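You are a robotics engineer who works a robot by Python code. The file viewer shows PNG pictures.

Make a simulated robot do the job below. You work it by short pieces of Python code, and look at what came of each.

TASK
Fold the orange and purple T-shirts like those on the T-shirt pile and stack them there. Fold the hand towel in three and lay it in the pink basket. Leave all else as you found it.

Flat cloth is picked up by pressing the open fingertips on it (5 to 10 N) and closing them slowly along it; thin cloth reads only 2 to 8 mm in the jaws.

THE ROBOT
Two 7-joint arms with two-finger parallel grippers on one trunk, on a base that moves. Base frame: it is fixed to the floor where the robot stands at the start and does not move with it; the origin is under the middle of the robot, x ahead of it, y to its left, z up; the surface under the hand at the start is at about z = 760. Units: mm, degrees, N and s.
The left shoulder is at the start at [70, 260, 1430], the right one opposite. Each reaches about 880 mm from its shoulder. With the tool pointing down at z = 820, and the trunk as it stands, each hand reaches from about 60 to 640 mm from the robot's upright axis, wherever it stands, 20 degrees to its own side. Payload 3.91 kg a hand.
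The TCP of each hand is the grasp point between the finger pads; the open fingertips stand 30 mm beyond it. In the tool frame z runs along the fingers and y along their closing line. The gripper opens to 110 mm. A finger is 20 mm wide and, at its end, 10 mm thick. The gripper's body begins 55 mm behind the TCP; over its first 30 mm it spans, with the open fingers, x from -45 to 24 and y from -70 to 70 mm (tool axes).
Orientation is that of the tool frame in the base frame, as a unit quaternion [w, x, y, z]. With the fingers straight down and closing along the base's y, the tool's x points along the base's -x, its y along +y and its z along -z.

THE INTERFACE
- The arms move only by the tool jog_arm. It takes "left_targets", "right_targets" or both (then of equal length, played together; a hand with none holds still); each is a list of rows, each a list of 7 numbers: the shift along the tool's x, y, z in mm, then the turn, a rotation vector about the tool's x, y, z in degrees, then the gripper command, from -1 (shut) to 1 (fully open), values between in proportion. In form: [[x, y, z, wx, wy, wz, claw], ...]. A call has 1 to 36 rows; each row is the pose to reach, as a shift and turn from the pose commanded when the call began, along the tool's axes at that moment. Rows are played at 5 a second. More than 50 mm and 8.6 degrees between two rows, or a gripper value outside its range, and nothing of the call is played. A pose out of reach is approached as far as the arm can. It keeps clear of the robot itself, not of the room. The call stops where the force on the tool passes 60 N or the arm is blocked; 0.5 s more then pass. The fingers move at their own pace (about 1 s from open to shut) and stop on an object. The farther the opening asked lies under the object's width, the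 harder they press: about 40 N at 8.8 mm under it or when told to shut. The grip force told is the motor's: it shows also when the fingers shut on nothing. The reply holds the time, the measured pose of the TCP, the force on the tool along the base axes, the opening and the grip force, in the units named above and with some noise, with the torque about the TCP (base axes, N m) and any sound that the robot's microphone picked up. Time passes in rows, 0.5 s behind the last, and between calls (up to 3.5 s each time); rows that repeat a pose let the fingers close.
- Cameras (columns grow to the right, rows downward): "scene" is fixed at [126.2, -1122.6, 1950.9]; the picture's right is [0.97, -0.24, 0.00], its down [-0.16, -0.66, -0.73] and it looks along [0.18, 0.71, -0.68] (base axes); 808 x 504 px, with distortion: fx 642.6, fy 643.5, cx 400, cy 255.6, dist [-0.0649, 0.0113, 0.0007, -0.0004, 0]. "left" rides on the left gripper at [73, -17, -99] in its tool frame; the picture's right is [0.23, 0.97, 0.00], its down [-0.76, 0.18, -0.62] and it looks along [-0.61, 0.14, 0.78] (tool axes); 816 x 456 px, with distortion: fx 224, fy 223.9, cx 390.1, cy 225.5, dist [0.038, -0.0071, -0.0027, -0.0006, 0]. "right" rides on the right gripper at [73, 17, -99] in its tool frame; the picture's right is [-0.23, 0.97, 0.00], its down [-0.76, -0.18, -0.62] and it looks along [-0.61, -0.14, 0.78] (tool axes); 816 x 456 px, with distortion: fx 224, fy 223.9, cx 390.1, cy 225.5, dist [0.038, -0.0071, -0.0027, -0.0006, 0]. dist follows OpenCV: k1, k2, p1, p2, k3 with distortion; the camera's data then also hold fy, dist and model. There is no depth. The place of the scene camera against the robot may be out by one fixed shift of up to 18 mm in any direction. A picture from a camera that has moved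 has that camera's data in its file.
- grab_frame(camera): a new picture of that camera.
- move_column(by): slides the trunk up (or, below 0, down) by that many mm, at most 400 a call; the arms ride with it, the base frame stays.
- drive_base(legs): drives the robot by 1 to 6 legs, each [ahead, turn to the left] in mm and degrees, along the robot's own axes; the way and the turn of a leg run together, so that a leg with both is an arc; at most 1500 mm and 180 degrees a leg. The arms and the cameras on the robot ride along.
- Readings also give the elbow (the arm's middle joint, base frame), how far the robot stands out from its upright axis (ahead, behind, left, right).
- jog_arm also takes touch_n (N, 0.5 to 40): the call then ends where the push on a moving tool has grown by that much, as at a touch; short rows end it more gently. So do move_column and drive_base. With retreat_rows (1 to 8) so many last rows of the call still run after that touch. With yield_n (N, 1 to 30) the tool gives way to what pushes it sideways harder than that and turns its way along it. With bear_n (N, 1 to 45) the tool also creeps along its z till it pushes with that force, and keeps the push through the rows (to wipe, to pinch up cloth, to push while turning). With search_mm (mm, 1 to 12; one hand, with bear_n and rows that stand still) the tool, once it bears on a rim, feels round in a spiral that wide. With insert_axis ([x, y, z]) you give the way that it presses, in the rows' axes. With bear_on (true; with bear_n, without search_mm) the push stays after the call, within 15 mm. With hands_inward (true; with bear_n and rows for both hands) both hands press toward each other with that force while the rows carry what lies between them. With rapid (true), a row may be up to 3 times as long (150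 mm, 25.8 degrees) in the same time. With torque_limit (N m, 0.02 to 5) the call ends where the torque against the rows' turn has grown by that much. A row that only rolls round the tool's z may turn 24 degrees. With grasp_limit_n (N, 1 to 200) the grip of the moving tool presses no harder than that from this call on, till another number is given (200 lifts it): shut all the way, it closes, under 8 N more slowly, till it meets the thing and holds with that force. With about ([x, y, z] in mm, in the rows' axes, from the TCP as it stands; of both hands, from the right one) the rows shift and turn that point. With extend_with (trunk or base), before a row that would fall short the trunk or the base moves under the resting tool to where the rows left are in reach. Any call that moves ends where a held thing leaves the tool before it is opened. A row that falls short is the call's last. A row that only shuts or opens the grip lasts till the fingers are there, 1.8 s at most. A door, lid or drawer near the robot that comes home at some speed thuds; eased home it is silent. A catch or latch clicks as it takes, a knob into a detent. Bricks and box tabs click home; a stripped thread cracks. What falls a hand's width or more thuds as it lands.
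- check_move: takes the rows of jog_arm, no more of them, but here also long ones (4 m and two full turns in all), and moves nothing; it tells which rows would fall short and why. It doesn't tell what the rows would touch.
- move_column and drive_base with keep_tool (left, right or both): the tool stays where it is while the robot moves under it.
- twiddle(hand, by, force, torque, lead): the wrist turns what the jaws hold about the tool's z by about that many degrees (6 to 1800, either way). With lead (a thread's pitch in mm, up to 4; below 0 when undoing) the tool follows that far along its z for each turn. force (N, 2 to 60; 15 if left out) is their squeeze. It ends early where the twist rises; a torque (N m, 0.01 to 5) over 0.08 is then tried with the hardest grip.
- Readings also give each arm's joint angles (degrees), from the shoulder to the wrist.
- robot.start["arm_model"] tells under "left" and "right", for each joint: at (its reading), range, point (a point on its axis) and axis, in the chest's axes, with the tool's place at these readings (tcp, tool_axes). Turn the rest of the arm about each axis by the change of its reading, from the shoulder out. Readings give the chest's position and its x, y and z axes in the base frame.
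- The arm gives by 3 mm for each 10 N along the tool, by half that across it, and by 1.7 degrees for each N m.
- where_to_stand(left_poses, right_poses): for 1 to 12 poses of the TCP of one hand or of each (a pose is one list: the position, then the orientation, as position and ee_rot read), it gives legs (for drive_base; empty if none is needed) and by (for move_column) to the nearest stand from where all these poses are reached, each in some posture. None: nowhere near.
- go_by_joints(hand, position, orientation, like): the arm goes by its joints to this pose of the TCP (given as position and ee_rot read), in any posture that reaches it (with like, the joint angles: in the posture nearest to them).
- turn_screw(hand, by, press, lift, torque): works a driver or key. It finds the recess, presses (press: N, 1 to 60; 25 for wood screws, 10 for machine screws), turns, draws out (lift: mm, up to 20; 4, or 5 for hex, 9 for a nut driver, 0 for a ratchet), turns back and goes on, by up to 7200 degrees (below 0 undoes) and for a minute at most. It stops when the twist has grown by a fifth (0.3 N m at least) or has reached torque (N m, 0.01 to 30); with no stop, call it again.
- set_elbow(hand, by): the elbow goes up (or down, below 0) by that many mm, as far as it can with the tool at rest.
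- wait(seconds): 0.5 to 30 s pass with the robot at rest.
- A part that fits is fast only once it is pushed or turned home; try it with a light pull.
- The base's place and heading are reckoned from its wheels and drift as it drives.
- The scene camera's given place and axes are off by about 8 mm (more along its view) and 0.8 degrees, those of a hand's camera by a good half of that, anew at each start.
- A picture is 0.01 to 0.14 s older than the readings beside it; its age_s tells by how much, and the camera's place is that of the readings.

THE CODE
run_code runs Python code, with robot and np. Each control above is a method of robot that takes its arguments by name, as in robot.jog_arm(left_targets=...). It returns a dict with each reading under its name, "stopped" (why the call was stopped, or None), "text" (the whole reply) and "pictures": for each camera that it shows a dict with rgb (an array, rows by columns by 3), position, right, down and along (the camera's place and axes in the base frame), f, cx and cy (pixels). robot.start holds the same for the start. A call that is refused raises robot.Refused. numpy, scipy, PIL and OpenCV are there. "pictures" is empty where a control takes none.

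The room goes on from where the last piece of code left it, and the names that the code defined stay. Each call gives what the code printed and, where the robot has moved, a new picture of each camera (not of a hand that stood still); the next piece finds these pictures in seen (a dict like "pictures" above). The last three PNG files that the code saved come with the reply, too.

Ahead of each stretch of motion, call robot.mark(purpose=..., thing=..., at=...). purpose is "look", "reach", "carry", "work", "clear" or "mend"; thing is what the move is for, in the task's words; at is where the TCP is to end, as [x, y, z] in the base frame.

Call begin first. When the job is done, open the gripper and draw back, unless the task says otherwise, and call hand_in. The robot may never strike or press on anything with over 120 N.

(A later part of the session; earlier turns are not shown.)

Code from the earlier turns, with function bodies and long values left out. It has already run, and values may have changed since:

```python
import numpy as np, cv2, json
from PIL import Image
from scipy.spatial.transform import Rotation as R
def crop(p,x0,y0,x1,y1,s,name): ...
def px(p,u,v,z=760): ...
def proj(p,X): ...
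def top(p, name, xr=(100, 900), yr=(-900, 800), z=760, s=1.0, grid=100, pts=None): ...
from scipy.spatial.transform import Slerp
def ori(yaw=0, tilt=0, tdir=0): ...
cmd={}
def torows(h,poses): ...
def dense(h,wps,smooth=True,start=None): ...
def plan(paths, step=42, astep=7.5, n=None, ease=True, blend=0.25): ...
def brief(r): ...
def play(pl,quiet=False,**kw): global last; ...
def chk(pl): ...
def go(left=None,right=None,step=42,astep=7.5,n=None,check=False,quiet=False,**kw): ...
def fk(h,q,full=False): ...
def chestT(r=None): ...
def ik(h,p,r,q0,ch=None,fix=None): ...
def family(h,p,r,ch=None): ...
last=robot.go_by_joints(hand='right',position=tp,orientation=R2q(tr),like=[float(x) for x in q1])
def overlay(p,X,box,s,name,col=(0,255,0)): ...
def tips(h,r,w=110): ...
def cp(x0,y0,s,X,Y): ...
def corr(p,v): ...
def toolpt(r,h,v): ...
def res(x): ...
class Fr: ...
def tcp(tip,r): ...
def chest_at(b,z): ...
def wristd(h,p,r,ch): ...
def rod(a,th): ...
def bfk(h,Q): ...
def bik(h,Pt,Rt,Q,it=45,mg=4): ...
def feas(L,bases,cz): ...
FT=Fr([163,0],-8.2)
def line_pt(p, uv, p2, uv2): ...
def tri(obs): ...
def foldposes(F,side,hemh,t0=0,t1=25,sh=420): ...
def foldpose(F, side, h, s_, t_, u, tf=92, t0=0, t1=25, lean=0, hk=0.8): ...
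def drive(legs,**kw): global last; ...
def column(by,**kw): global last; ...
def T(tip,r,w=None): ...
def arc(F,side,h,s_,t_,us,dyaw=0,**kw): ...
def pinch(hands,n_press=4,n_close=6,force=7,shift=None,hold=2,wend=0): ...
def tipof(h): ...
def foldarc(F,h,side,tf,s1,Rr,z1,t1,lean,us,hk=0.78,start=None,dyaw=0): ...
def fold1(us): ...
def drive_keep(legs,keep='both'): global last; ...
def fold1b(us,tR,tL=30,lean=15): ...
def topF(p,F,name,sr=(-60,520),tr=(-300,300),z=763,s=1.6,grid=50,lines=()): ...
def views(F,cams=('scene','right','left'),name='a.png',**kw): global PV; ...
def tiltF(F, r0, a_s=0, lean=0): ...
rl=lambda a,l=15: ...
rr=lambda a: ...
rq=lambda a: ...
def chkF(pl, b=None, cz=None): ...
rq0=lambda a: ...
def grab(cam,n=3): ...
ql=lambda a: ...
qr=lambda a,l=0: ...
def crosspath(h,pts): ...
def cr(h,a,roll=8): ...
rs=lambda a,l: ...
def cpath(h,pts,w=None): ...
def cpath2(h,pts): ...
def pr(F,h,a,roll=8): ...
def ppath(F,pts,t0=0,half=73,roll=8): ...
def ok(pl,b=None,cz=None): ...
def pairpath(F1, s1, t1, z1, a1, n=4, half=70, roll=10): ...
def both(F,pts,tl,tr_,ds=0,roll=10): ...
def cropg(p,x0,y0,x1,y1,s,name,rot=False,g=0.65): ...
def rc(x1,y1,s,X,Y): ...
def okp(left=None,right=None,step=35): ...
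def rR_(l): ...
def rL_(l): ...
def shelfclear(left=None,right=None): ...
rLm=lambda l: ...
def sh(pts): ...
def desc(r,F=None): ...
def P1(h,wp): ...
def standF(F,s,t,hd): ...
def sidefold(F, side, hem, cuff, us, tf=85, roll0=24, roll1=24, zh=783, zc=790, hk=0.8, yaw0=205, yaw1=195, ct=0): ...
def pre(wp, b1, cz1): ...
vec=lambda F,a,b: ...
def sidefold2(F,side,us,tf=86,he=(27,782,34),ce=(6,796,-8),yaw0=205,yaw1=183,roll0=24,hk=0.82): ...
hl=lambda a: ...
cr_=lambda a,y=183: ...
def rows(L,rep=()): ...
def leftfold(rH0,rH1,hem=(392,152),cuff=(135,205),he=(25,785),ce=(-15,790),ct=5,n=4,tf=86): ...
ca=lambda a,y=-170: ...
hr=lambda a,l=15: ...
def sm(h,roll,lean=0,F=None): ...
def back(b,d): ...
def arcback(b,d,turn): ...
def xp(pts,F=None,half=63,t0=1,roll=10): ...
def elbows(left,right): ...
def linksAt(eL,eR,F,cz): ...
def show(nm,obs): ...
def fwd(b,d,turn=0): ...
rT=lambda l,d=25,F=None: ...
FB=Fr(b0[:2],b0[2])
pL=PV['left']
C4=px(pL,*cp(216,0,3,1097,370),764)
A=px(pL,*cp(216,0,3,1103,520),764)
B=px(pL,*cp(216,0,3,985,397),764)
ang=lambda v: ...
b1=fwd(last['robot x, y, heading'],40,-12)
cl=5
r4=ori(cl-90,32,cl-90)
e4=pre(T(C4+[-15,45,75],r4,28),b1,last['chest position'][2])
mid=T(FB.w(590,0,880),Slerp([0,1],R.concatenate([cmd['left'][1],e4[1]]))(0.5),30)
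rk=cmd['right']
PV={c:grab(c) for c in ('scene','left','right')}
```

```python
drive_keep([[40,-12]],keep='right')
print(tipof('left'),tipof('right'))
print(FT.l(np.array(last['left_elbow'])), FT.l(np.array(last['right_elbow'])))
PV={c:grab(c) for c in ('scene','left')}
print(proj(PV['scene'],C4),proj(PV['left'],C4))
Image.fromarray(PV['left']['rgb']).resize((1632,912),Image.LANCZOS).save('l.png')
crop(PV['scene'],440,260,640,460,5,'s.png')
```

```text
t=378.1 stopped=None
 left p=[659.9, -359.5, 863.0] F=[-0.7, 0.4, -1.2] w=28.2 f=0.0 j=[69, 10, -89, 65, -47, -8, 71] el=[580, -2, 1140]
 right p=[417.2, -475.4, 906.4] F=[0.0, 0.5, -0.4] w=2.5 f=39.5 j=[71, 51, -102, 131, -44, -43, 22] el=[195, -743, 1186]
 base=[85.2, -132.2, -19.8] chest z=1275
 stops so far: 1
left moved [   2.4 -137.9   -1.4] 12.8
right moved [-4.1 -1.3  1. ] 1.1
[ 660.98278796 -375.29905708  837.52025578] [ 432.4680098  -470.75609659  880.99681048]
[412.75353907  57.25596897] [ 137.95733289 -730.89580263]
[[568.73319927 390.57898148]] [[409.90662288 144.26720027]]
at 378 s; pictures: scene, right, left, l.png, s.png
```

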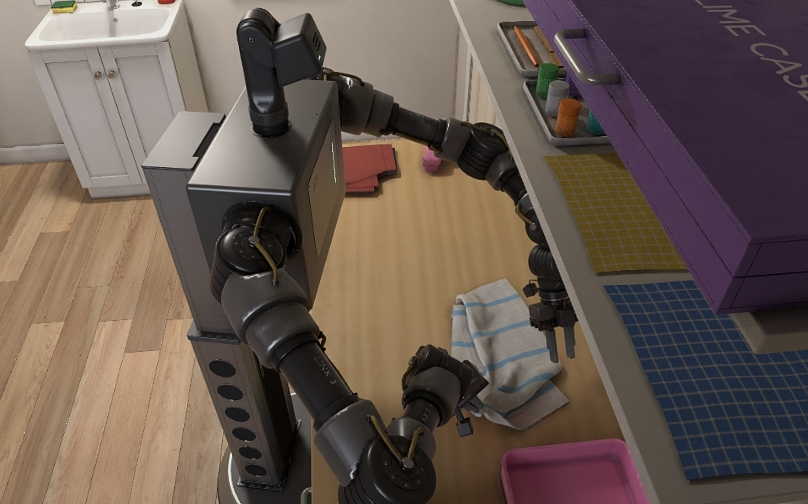

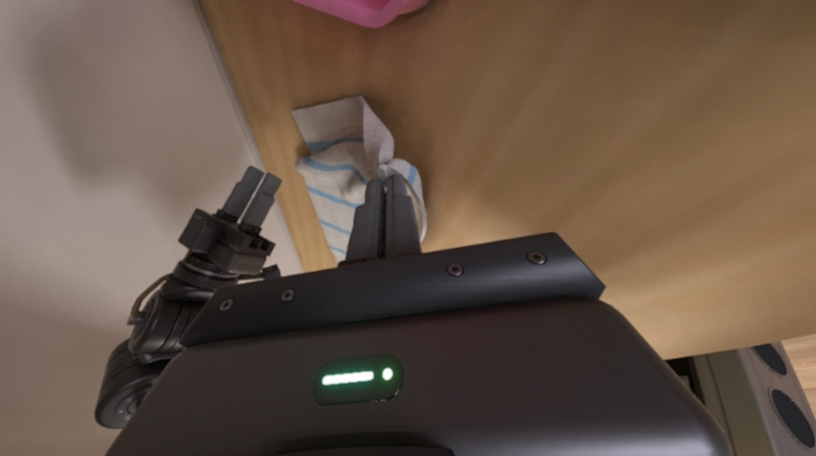

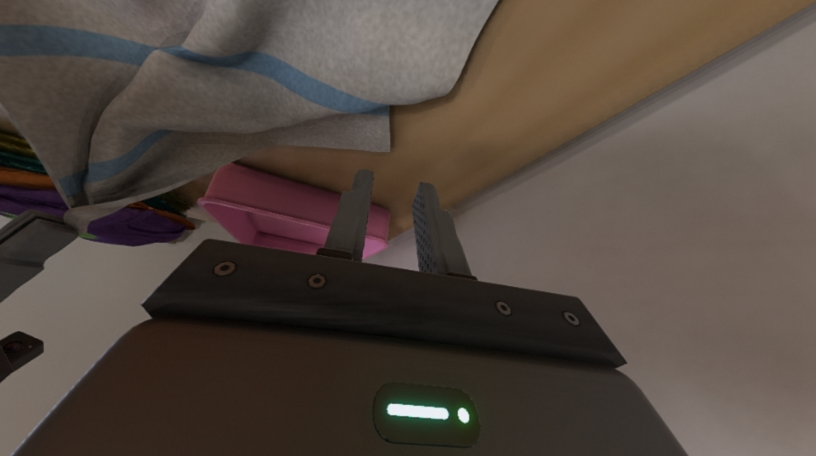

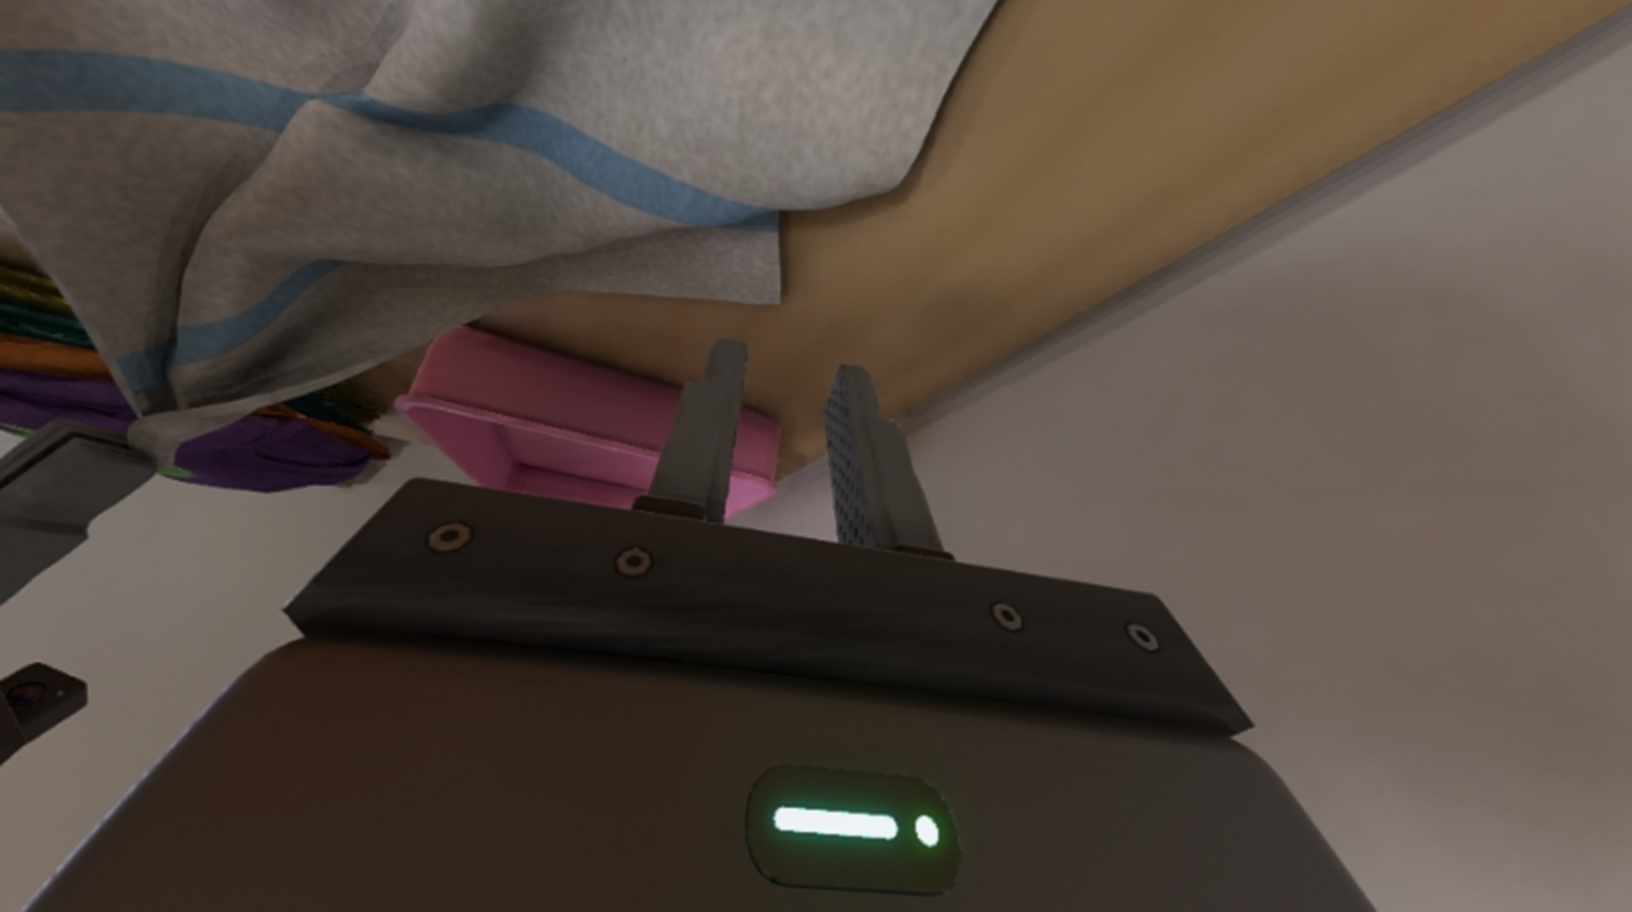

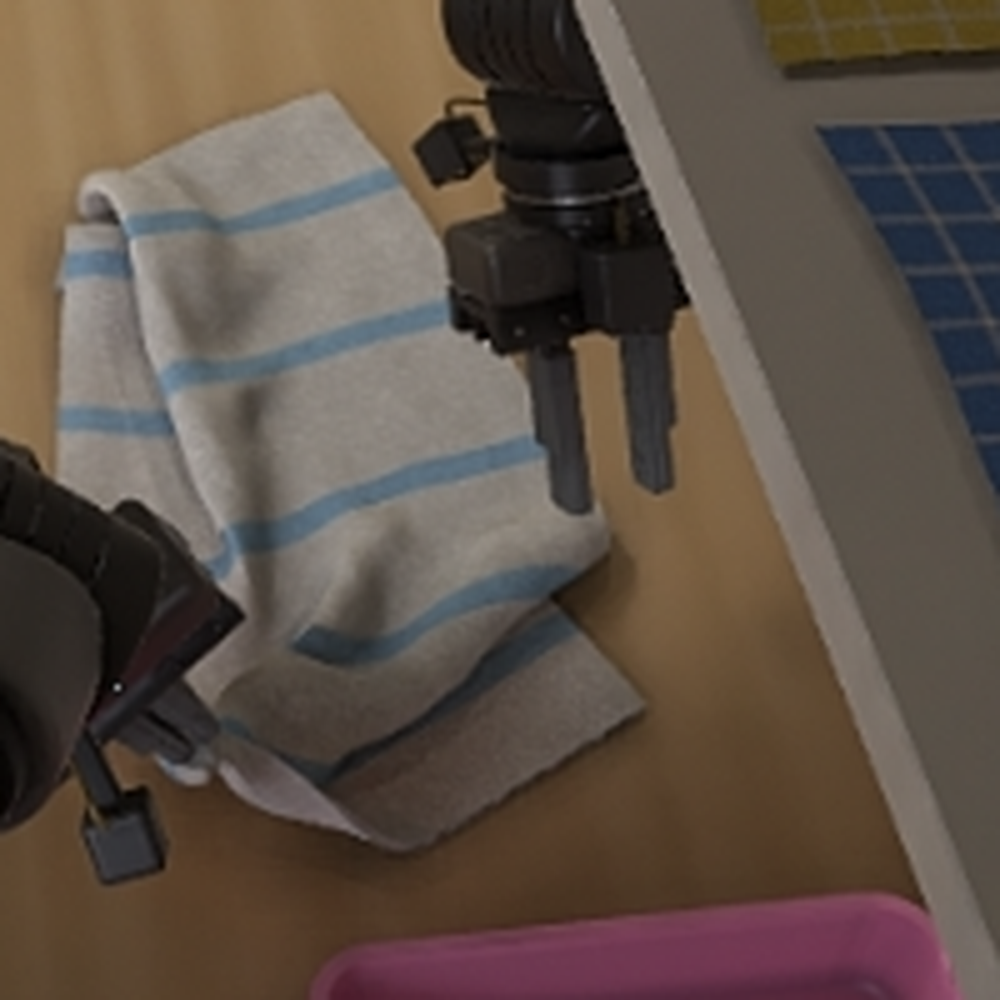

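```python
PV['right']=grab('right')
FB=Fr(last['robot x, y, heading'][:2],last['robot x, y, heading'][2])
a=cp(0,0,2,780,303); s_=cp(440,260,5,647,708)
print(px(PV['left'],*a,763),px(PV['scene'],*s_,763),px(PV['right'],293,110,763))
X=show('C4',[(PV['left'],a),(PV['right'],(293,110)),(PV['scene'],s_)])
X=show('C4',[(PV['left'],a),(PV['right'],(293,110))])
for nm,q in (('long',(779,230)),('short',(600,293))):
    d=px(PV['left'],*cp(0,0,2,*q),763)-px(PV['left'],*a,763); print(nm,d.round(),np.degrees(np.arctan2(d[1],d[0])))
top(PV['left'],'t.png',xr=(550,750),yr=(-540,-300),z=763,s=4,grid=20)
```

```text
[ 664.32075815 -435.53484189  763.        ] [ 668.47824802 -441.9428453   763.        ] [ 656.89618851 -434.22425388  763.        ]
C4 [ 666. -436.  760.] robot [649. -90.] [2.2 5.2 2.6]
C4 [ 662. -434.  762.] robot [645. -88.] [2.9 2.2]
long [-12.  43.   0.] 105.26528662535907
short [-90. -33.   0.] -159.86154296754756
at 378 s; pictures: t.png
```

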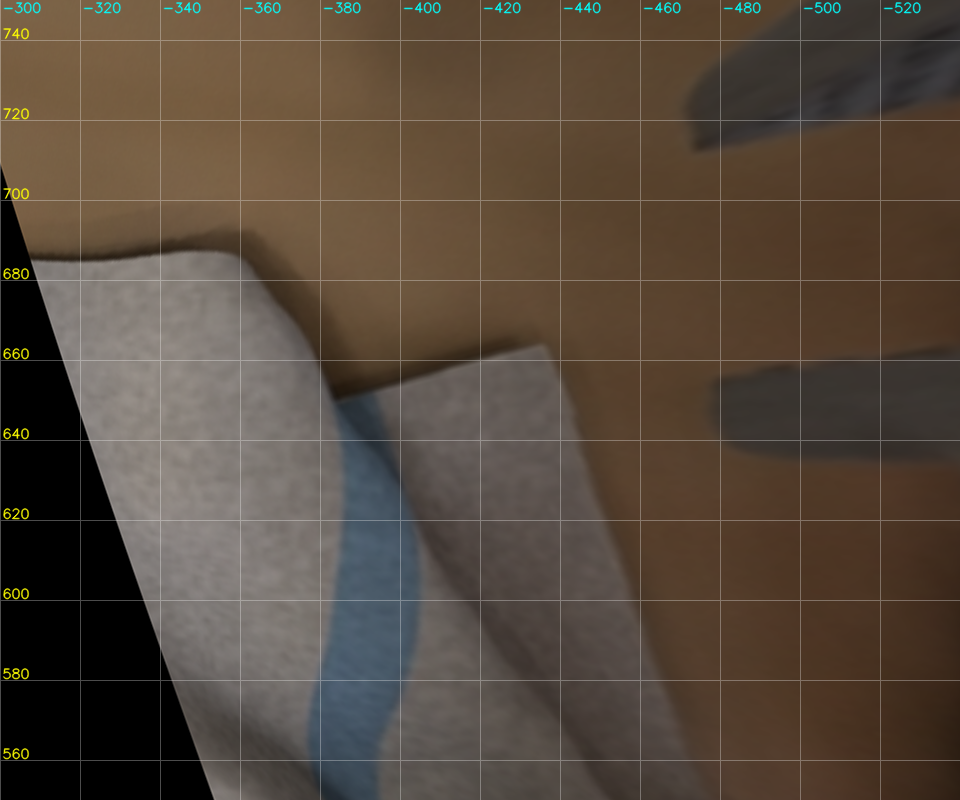

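```python
C4=np.array([663.5,-435.5,763.])
for yw,ln in ((-85,32),(-80,32),(-75,32),(-80,36),(-75,36)):
    r=ori(yw,ln,yw)
    P=C4+np.array([-11,9,5])
    print(yw,ln,okp(left=[T(P+[-1,6,30],r),T(P,r),T(P+[-11,-2,-5],r)]))
print(FT.o,FT.a)
```

```text
-85 32 ok
-80 32 ok
-75 32 ok
-80 36 ok
-75 36 ok
[163.   0.] -8.2
at 378 s; pictures: scene
```

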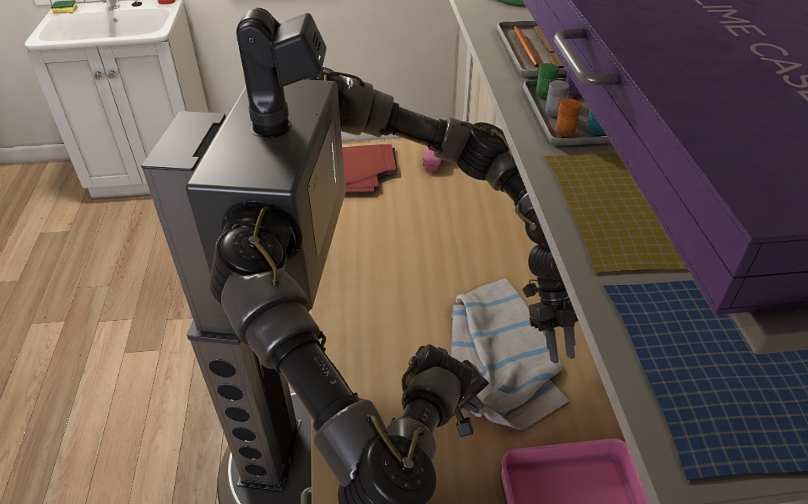

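```python
r4=ori(-77,30,-77)
P=C4+np.array([-12,8,7])
print(okp(left=[T(P+[-1,8,30],r4),T(P,r4),T(P+[-11,-2,-6],r4)]))
robot.mark(purpose='reach',thing='hand towel',at=[float(v) for v in tcp(P,r4)])
go(left=[T(P+[-1,8,30],r4,28),T(P,r4,28)],step=30)
print(tipof('left'))
PV={c:grab(c) for c in ('scene','left','right')}
cropg(PV['left'],260,60,520,260,5,'l.png',g=0.8)
cropg(PV['right'],230,50,430,220,5,'r.png',g=0.8)
```

```text
ok
t=379.5 stopped=None
 left p=[646.0, -415.2, 798.3] F=[-0.3, -0.3, 0.1] w=28.2 f=0.0 j=[63, -4, -91, 45, -41, -11, 71] el=[534, -78, 1108]
 right p=[417.2, -475.5, 906.3] F=[0.0, -0.4, 0.1] w=2.5 f=39.7 j=[71, 51, -102, 131, -44, -43, 22] el=[195, -743, 1186]
 base=[85.2, -132.2, -19.8] chest z=1275
 left joints allow a turn about the tool's z of: [290.0, -170.0] | stops so far: 1
[ 651.5 -427.5  770. ]
at 380 s; pictures: scene, left, l.png, r.png
```

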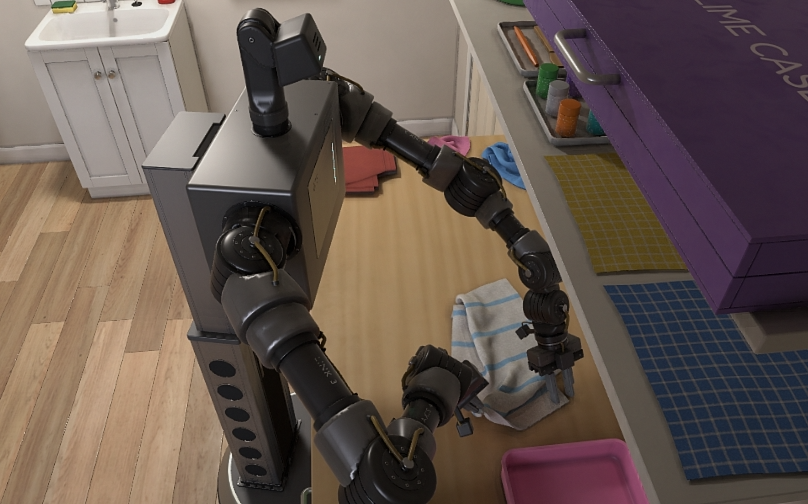

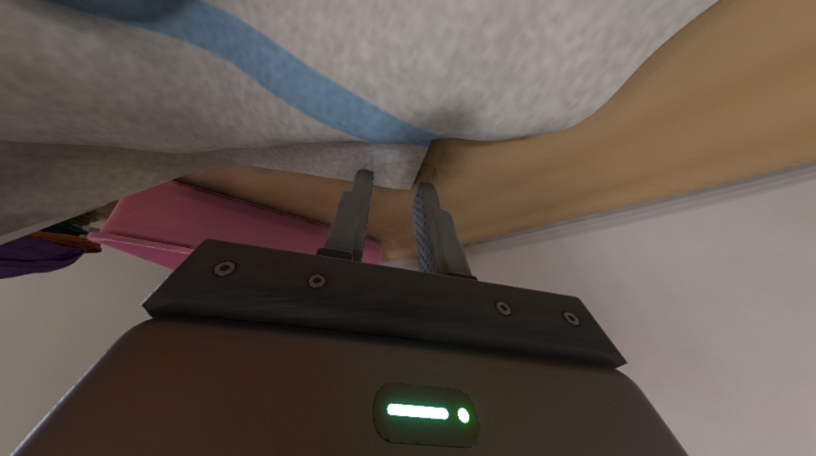

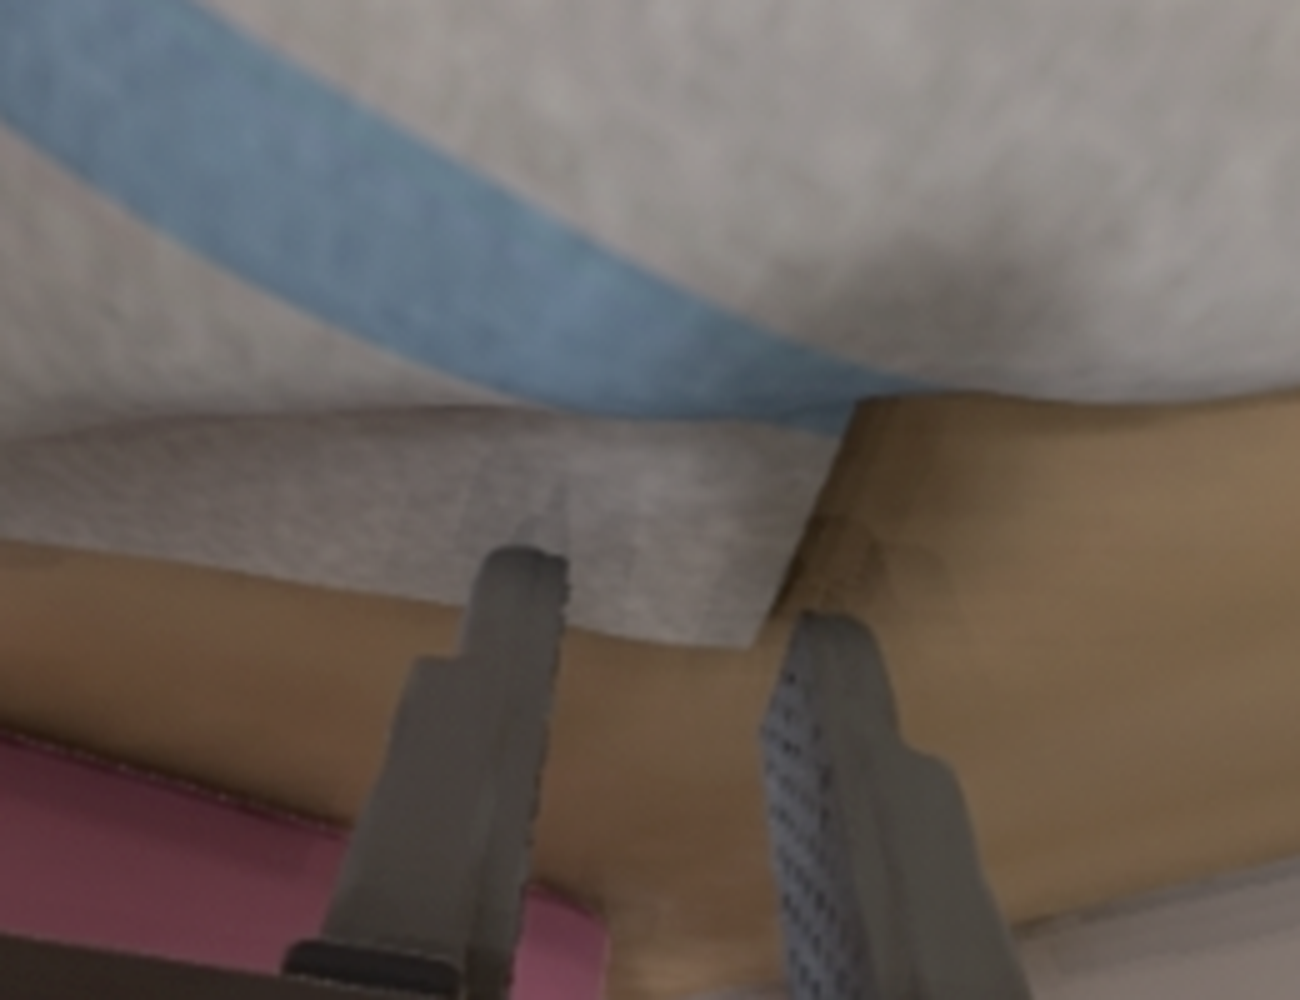

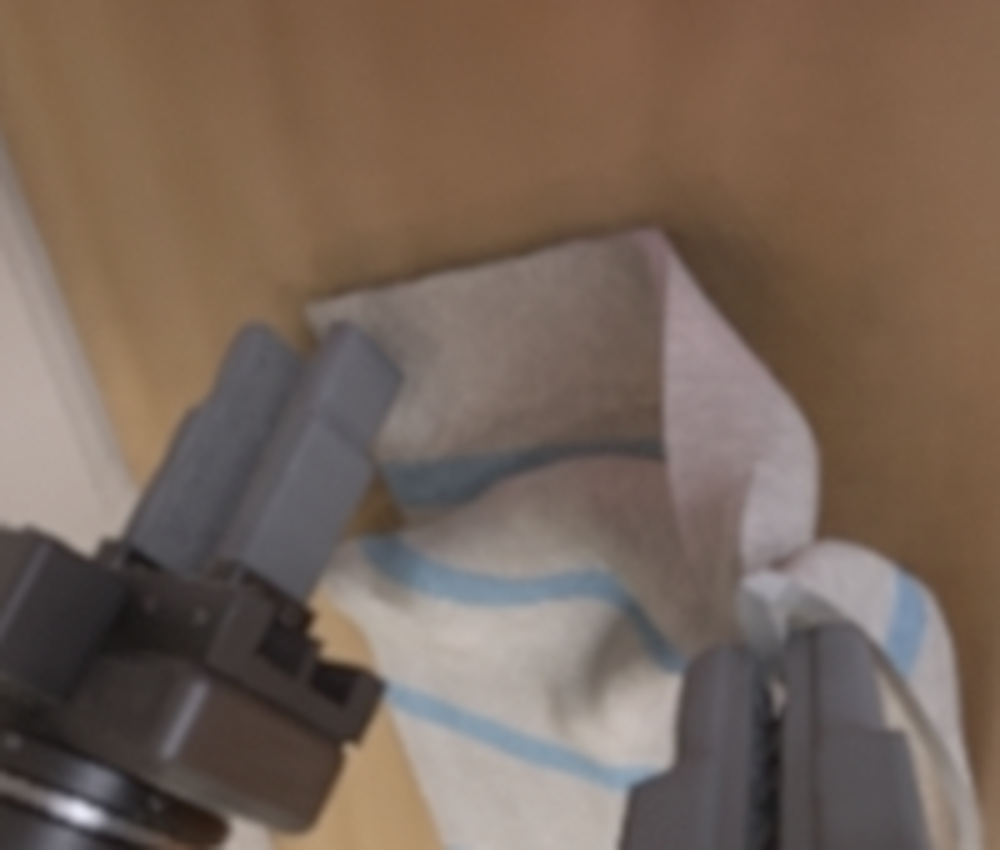

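```python
pinch(['left'],n_press=4,n_close=5,force=7,shift={'left':[-10.5,-1,0]})
print(tipof('left'))
PV={c:grab(c) for c in ('scene','left','right')}
cropg(PV['left'],260,60,520,260,5,'l.png',g=0.8)
cropg(PV['right'],230,50,430,220,5,'r.png',g=0.8)
```

```text
t=381.9 stopped=None
 left p=[637.8, -419.8, 793.7] F=[2.9, 0.9, 9.3] w=3.6 f=39.7 j=[63, -4, -91, 45, -40, -12, 70] el=[530, -80, 1101]
 right p=[416.7, -475.0, 906.6] F=[-0.1, -0.7, -0.5] w=2.5 f=40.2 j=[71, 51, -102, 131, -44, -43, 22] el=[195, -743, 1186]
 base=[85.2, -132.2, -19.8] chest z=1276
 left joints allow a turn about the tool's z of: [290.0, -170.0] | stops so far: 1
[ 641.17426582 -434.41555097  767.71923789]
at 382 s; pictures: scene, left, l.png, r.png
```

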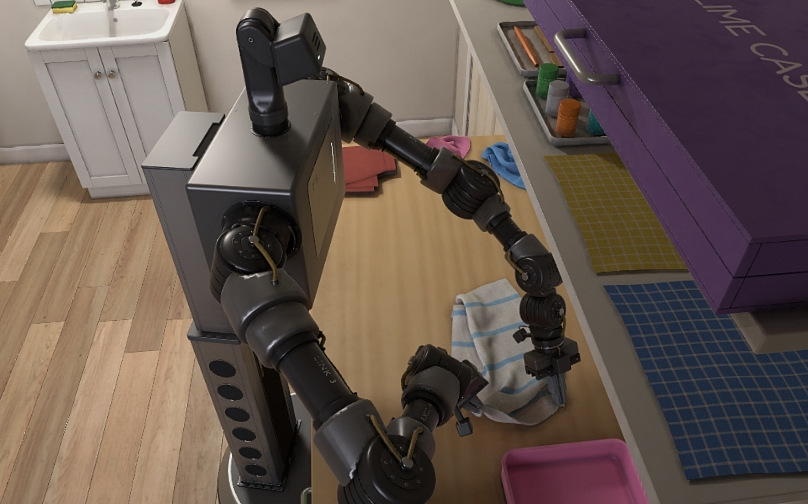

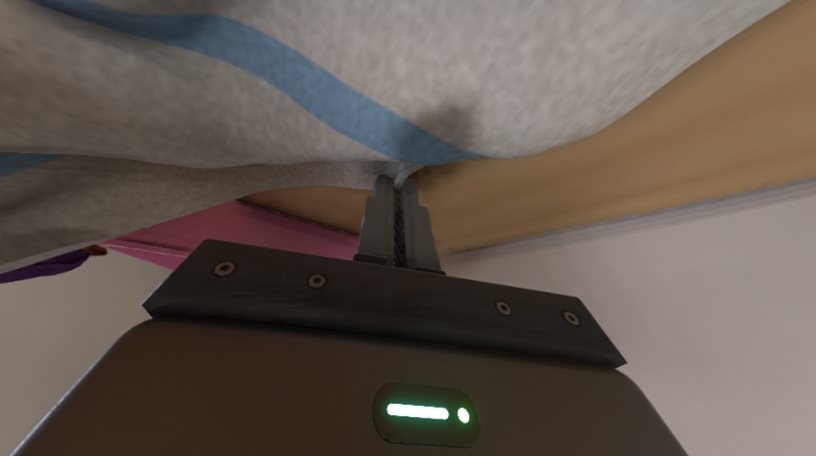

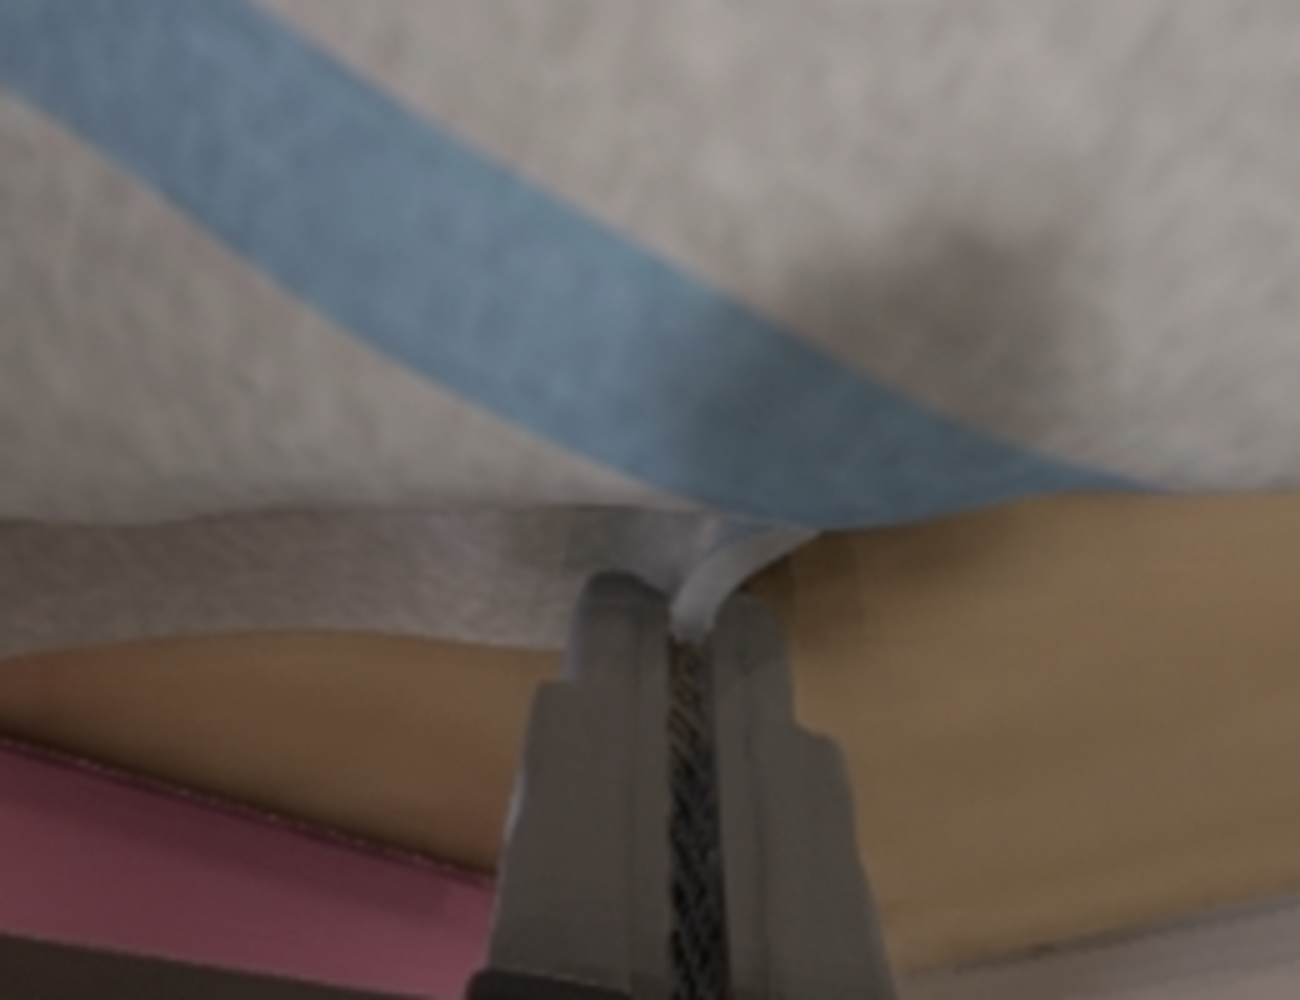

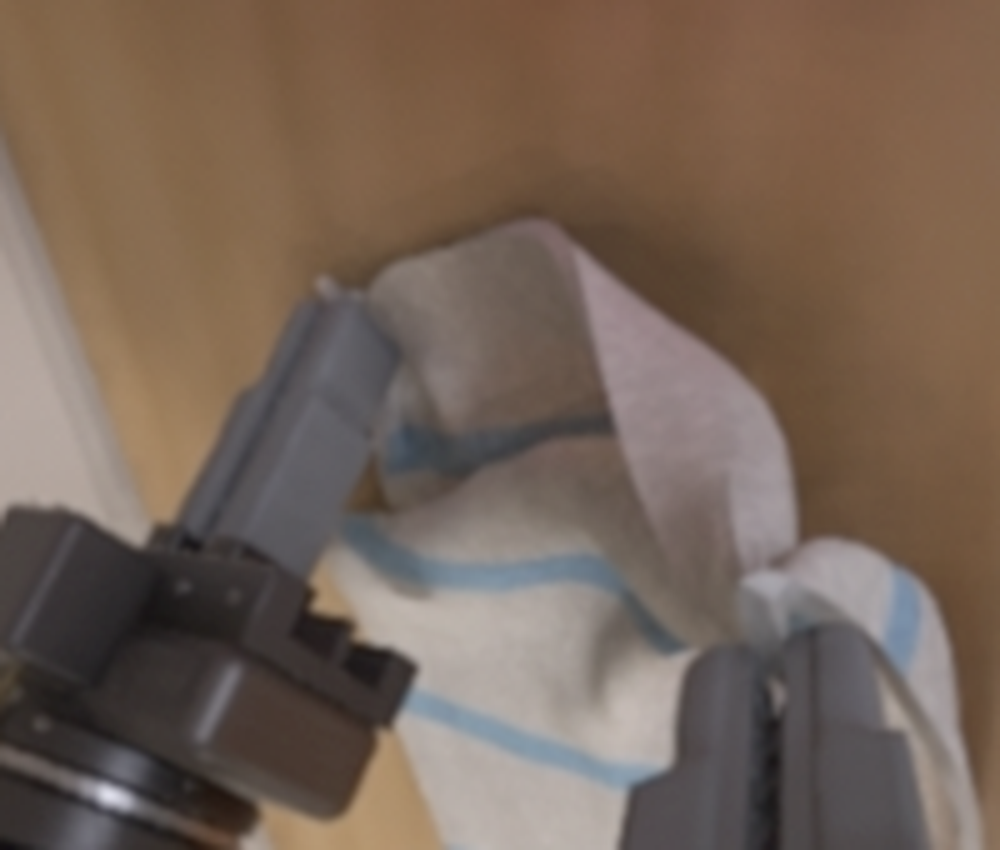

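```python
b0=last['robot x, y, heading']
b2=arcback(b0,175,11.6); print(np.round(b2,1),FT.l(np.r_[b2[:2],0]))
FW=Fr(FT.w(0,FT.l(np.r_[b2[:2],0])[1]-30,0)[:2],FT.a); print(FW.o,FW.a)
nL=lambda l,d=-20: ori(FW.a+d,l,FW.a+d)
nR=lambda l,d=20: ori(FW.a+d,l,FW.a+d)
sR=lambda l,d=25: ori(FW.a+90+d,l,FW.a+d)
def post(wp,b):  # where a pose ends up after the base went to b
    Rz=R.from_euler('z',b[2]-b0[2],degrees=True); p,r,g=wp
    return (Rz.apply(np.array(p)-[b0[0],b0[1],0])+[b[0],b[1],0],Rz*r,g)
L1=T(np.array([625,-365,880.]),ori(-65,35,-65))
print(okp(left=[T(tipof('left')+[-2,6,35],r4),L1]), np.linalg.norm([625,-365,880.]-tipof('right')))
l0=post((L1[0],L1[1],-1),b2); r0=post(cmd['right'],b2)
print(FW.l(l0[0]),FW.l(r0[0]))
def dens(w,n=5):
    out=[]
    for a,b in zip(w[:-1],w[1:]):
        sl=Slerp([0,1],R.concatenate([a[1],b[1]]))
        for u in np.linspace(0,1,n+1)[1:]: out.append((a[0]+(b[0]-a[0])*u,sl(u),-1))
    return out
for nm,fR in (('sR',sR),('nR',nR)):
  for ln in (60,70,80):
    pts=[(400,1080,50),(460,1240,ln),(300,1090,50),(110,917,25),(200,880,25),(260,775,25)]
    L=[l0]+[T(FW.w(s,135,z),nL(l)) for s,z,l in pts]; Rr=[r0]+[T(FW.w(s,-135,z),fR(l)) for s,z,l in pts]
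    print(nm,ln,ok({'left':[l0]+dens(L),'right':[r0]+dens(Rr)},b2))
```

```text
[-84.6 -89.9  -8.2] [-232.25316977 -124.26009676]
[ 140.99804689 -152.68297715] -8.2
ok 219.667732830912
[342.36760977   6.02347797] [ 196.37409975 -180.44929038]
sR 60 L:16,17,18,19,20,21,22,23,24,25,26,27 R:18,19,20,21,22
sR 70 L:16,17,18,19,20,21,22,23,24,25,26,27 R:18,19,20,21,22
sR 80 L:16,17,18,19,20,21,22,23,24,25,26,27 R:18,19,20,21,22
nR 60 L:16,17,18,19,20,21,22,23,24,25,26,27 R:18,19,20,21,22,23,24
nR 70 L:16,17,18,19,20,21,22,23,24,25,26,27 R:18,19,20,21,22,23,24
nR 80 L:16,17,18,19,20,21,22,23,24,25,26,27 R:18,19,20,21,22,23,24
at 382 s; pictures: scene
```

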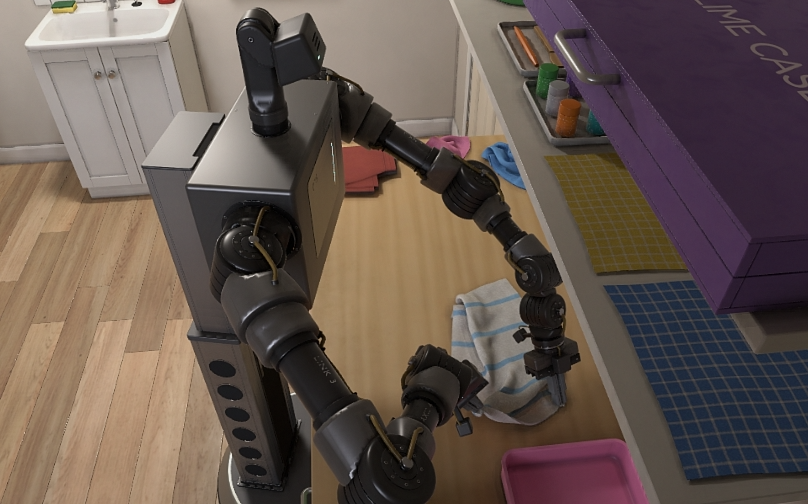

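```python
pts=[(400,1080,50),(460,1240,70),(300,1090,50),(110,917,25),(200,880,25),(260,775,25)]
L=[l0]+[T(FW.w(s,135,z),nL(l)) for s,z,l in pts]; Rr=[r0]+[T(FW.w(s,-135,z),sR(l)) for s,z,l in pts]
r=chkF({'left':[l0]+dens(L),'right':[r0]+dens(Rr)},b2)
for back in (175,215,255):
  b2=arcback(b0,back,11.6); l0=post((L1[0],L1[1],-1),b2); r0=post(cmd['right'],b2)
  for cz in (None,1340):
   for ln in (0,15):
    pts=[(400,1080,50),(460,1240,70),(300,1090,35),(110,917,ln),(200,880,ln),(260,775,15)]
    L=[l0]+[T(FW.w(s,135,z),nL(l)) for s,z,l in pts]; Rr=[r0]+[T(FW.w(s,-135,z),sR(l)) for s,z,l in pts]
    print(back,cz,ln,ok({'left':[l0]+dens(L),'right':[r0]+dens(Rr)},b2,cz))
```

```text
left hand would fall short: row 16, 17, 18, 19, 20, 21, 22, 23, 24, 25, 26, 27 (row 16: joint 3, 7 at its end (1 is at the shoulder); short by 22.0 mm and 2.0 degrees; another posture of the arm reaches the last pose; with extend_with the robot looks for a place from which the rows are in reach)
right hand would fall short: row 18, 19, 20, 21, 22 (row 18: joint 3, 4 at its end (1 is at the shoulder); short by 13.0 mm and 1.0 degrees; another posture of the arm reaches the last pose; with extend_with the robot looks for a place from which the rows are in reach)
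175 None 0 L:17,18,19,20,21,22,23,24
175 None 15 L:17,18,19,20,21,22,23,24,25 R:20,21
175 1340 0 L:18,19,20,21,22
175 1340 15 L:17,18,19,20,21,22,23
215 None 0 L:19,20,21
215 None 15 L:18,19,20,21,22,23
215 1340 0 ok
215 1340 15 L:19,20,21,22
255 None 0 ok
255 None 15 L:20,21,22
255 1340 0 ok
255 1340 15 ok
at 382 s; pictures: scene
```

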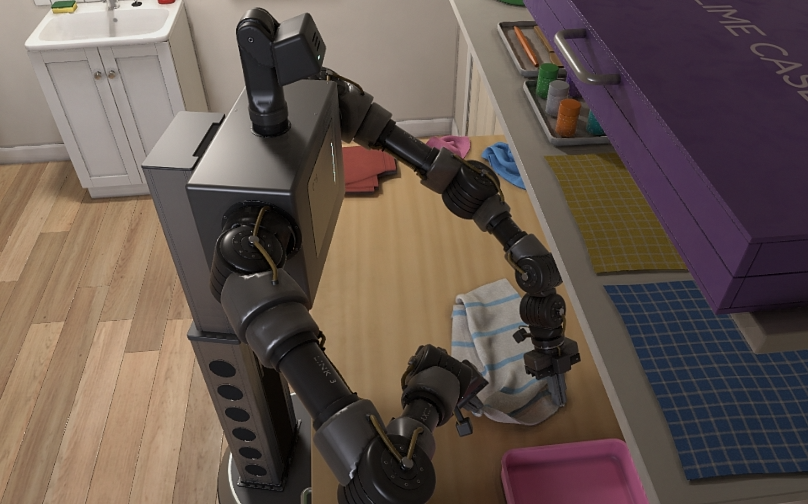

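```python
print([j['range'] for j in robot.start['arm_model']['left']['joints']] if 'joints' in robot.start['arm_model']['left'] else robot.start['arm_model']['left'].keys())
for back in (200,240):
  b2=arcback(b0,back,11.6); l0=post((L1[0],L1[1],-1),b2); r0=post(cmd['right'],b2)
  for yw,td in ((-20,-20),(-45,-45),(-45,-20),(-60,-40),(-70,-20),(-90,0)):
    pts=[(400,1080,50),(470,1240,70),(320,1090,40),(130,917,15),(210,880,15),(280,775,20)]
    L=[l0]+[T(FW.w(s,135,z),ori(FW.a+yw,l,FW.a+td)) for s,z,l in pts]; Rr=[r0]+[T(FW.w(s,-135,z),sR(l)) for s,z,l in pts]
    print(back,yw,td,ok({'left':[l0]+dens(L),'right':[r0]+dens(Rr)},b2))
```

```text
dict_keys(['at', 'range', 'point', 'axis', 'slides', 'tcp', 'tool_axes'])
200 -20 -20 L:18,19,20,21,22,23
200 -45 -45 ok
200 -45 -20 ok
200 -60 -40 ok
200 -70 -20 ok
200 -90 0 ok
240 -20 -20 L:20,21
240 -45 -45 ok
240 -45 -20 ok
240 -60 -40 ok
240 -70 -20 ok
240 -90 0 ok
at 382 s; pictures: scene
```

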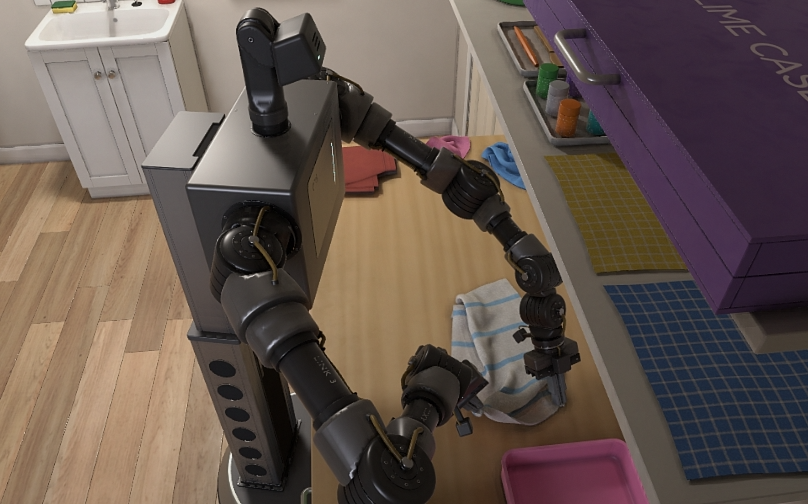

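```python
robot.mark(purpose='work',thing='hand towel',at=[float(v) for v in L1[0]])
go(left=[T(tipof('left')+[-2,6,35],r4),L1],step=36)
PV={c:grab(c) for c in ('scene','left','right')}
print(proj(PV['left'],tipof('right')),proj(PV['right'],tipof('left')))
Image.fromarray(PV['left']['rgb']).resize((1632,912),Image.LANCZOS).save('l.png')
cropg(PV['right'],200,50,480,260,5,'r.png',g=0.8)
```

```text
t=383.4 stopped=None
 left p=[617.8, -351.6, 902.9] F=[-0.8, 0.2, 0.5] w=3.5 f=40.0 j=[65, 14, -82, 88, -52, -36, 98] el=[580, 26, 1122]
 right p=[417.1, -475.6, 906.2] F=[0.3, 0.1, 0.1] w=2.5 f=40.0 j=[71, 51, -102, 131, -44, -43, 22] el=[199, -744, 1187]
 base=[85.2, -132.2, -19.8] chest z=1276
 left joints allow a turn about the tool's z of: [310.0, -130.0] | stops so far: 1
[[ -4.17288526 118.51086631]] [[258.48372055 202.48188739]]
at 384 s; pictures: scene, left, l.png, r.png
```

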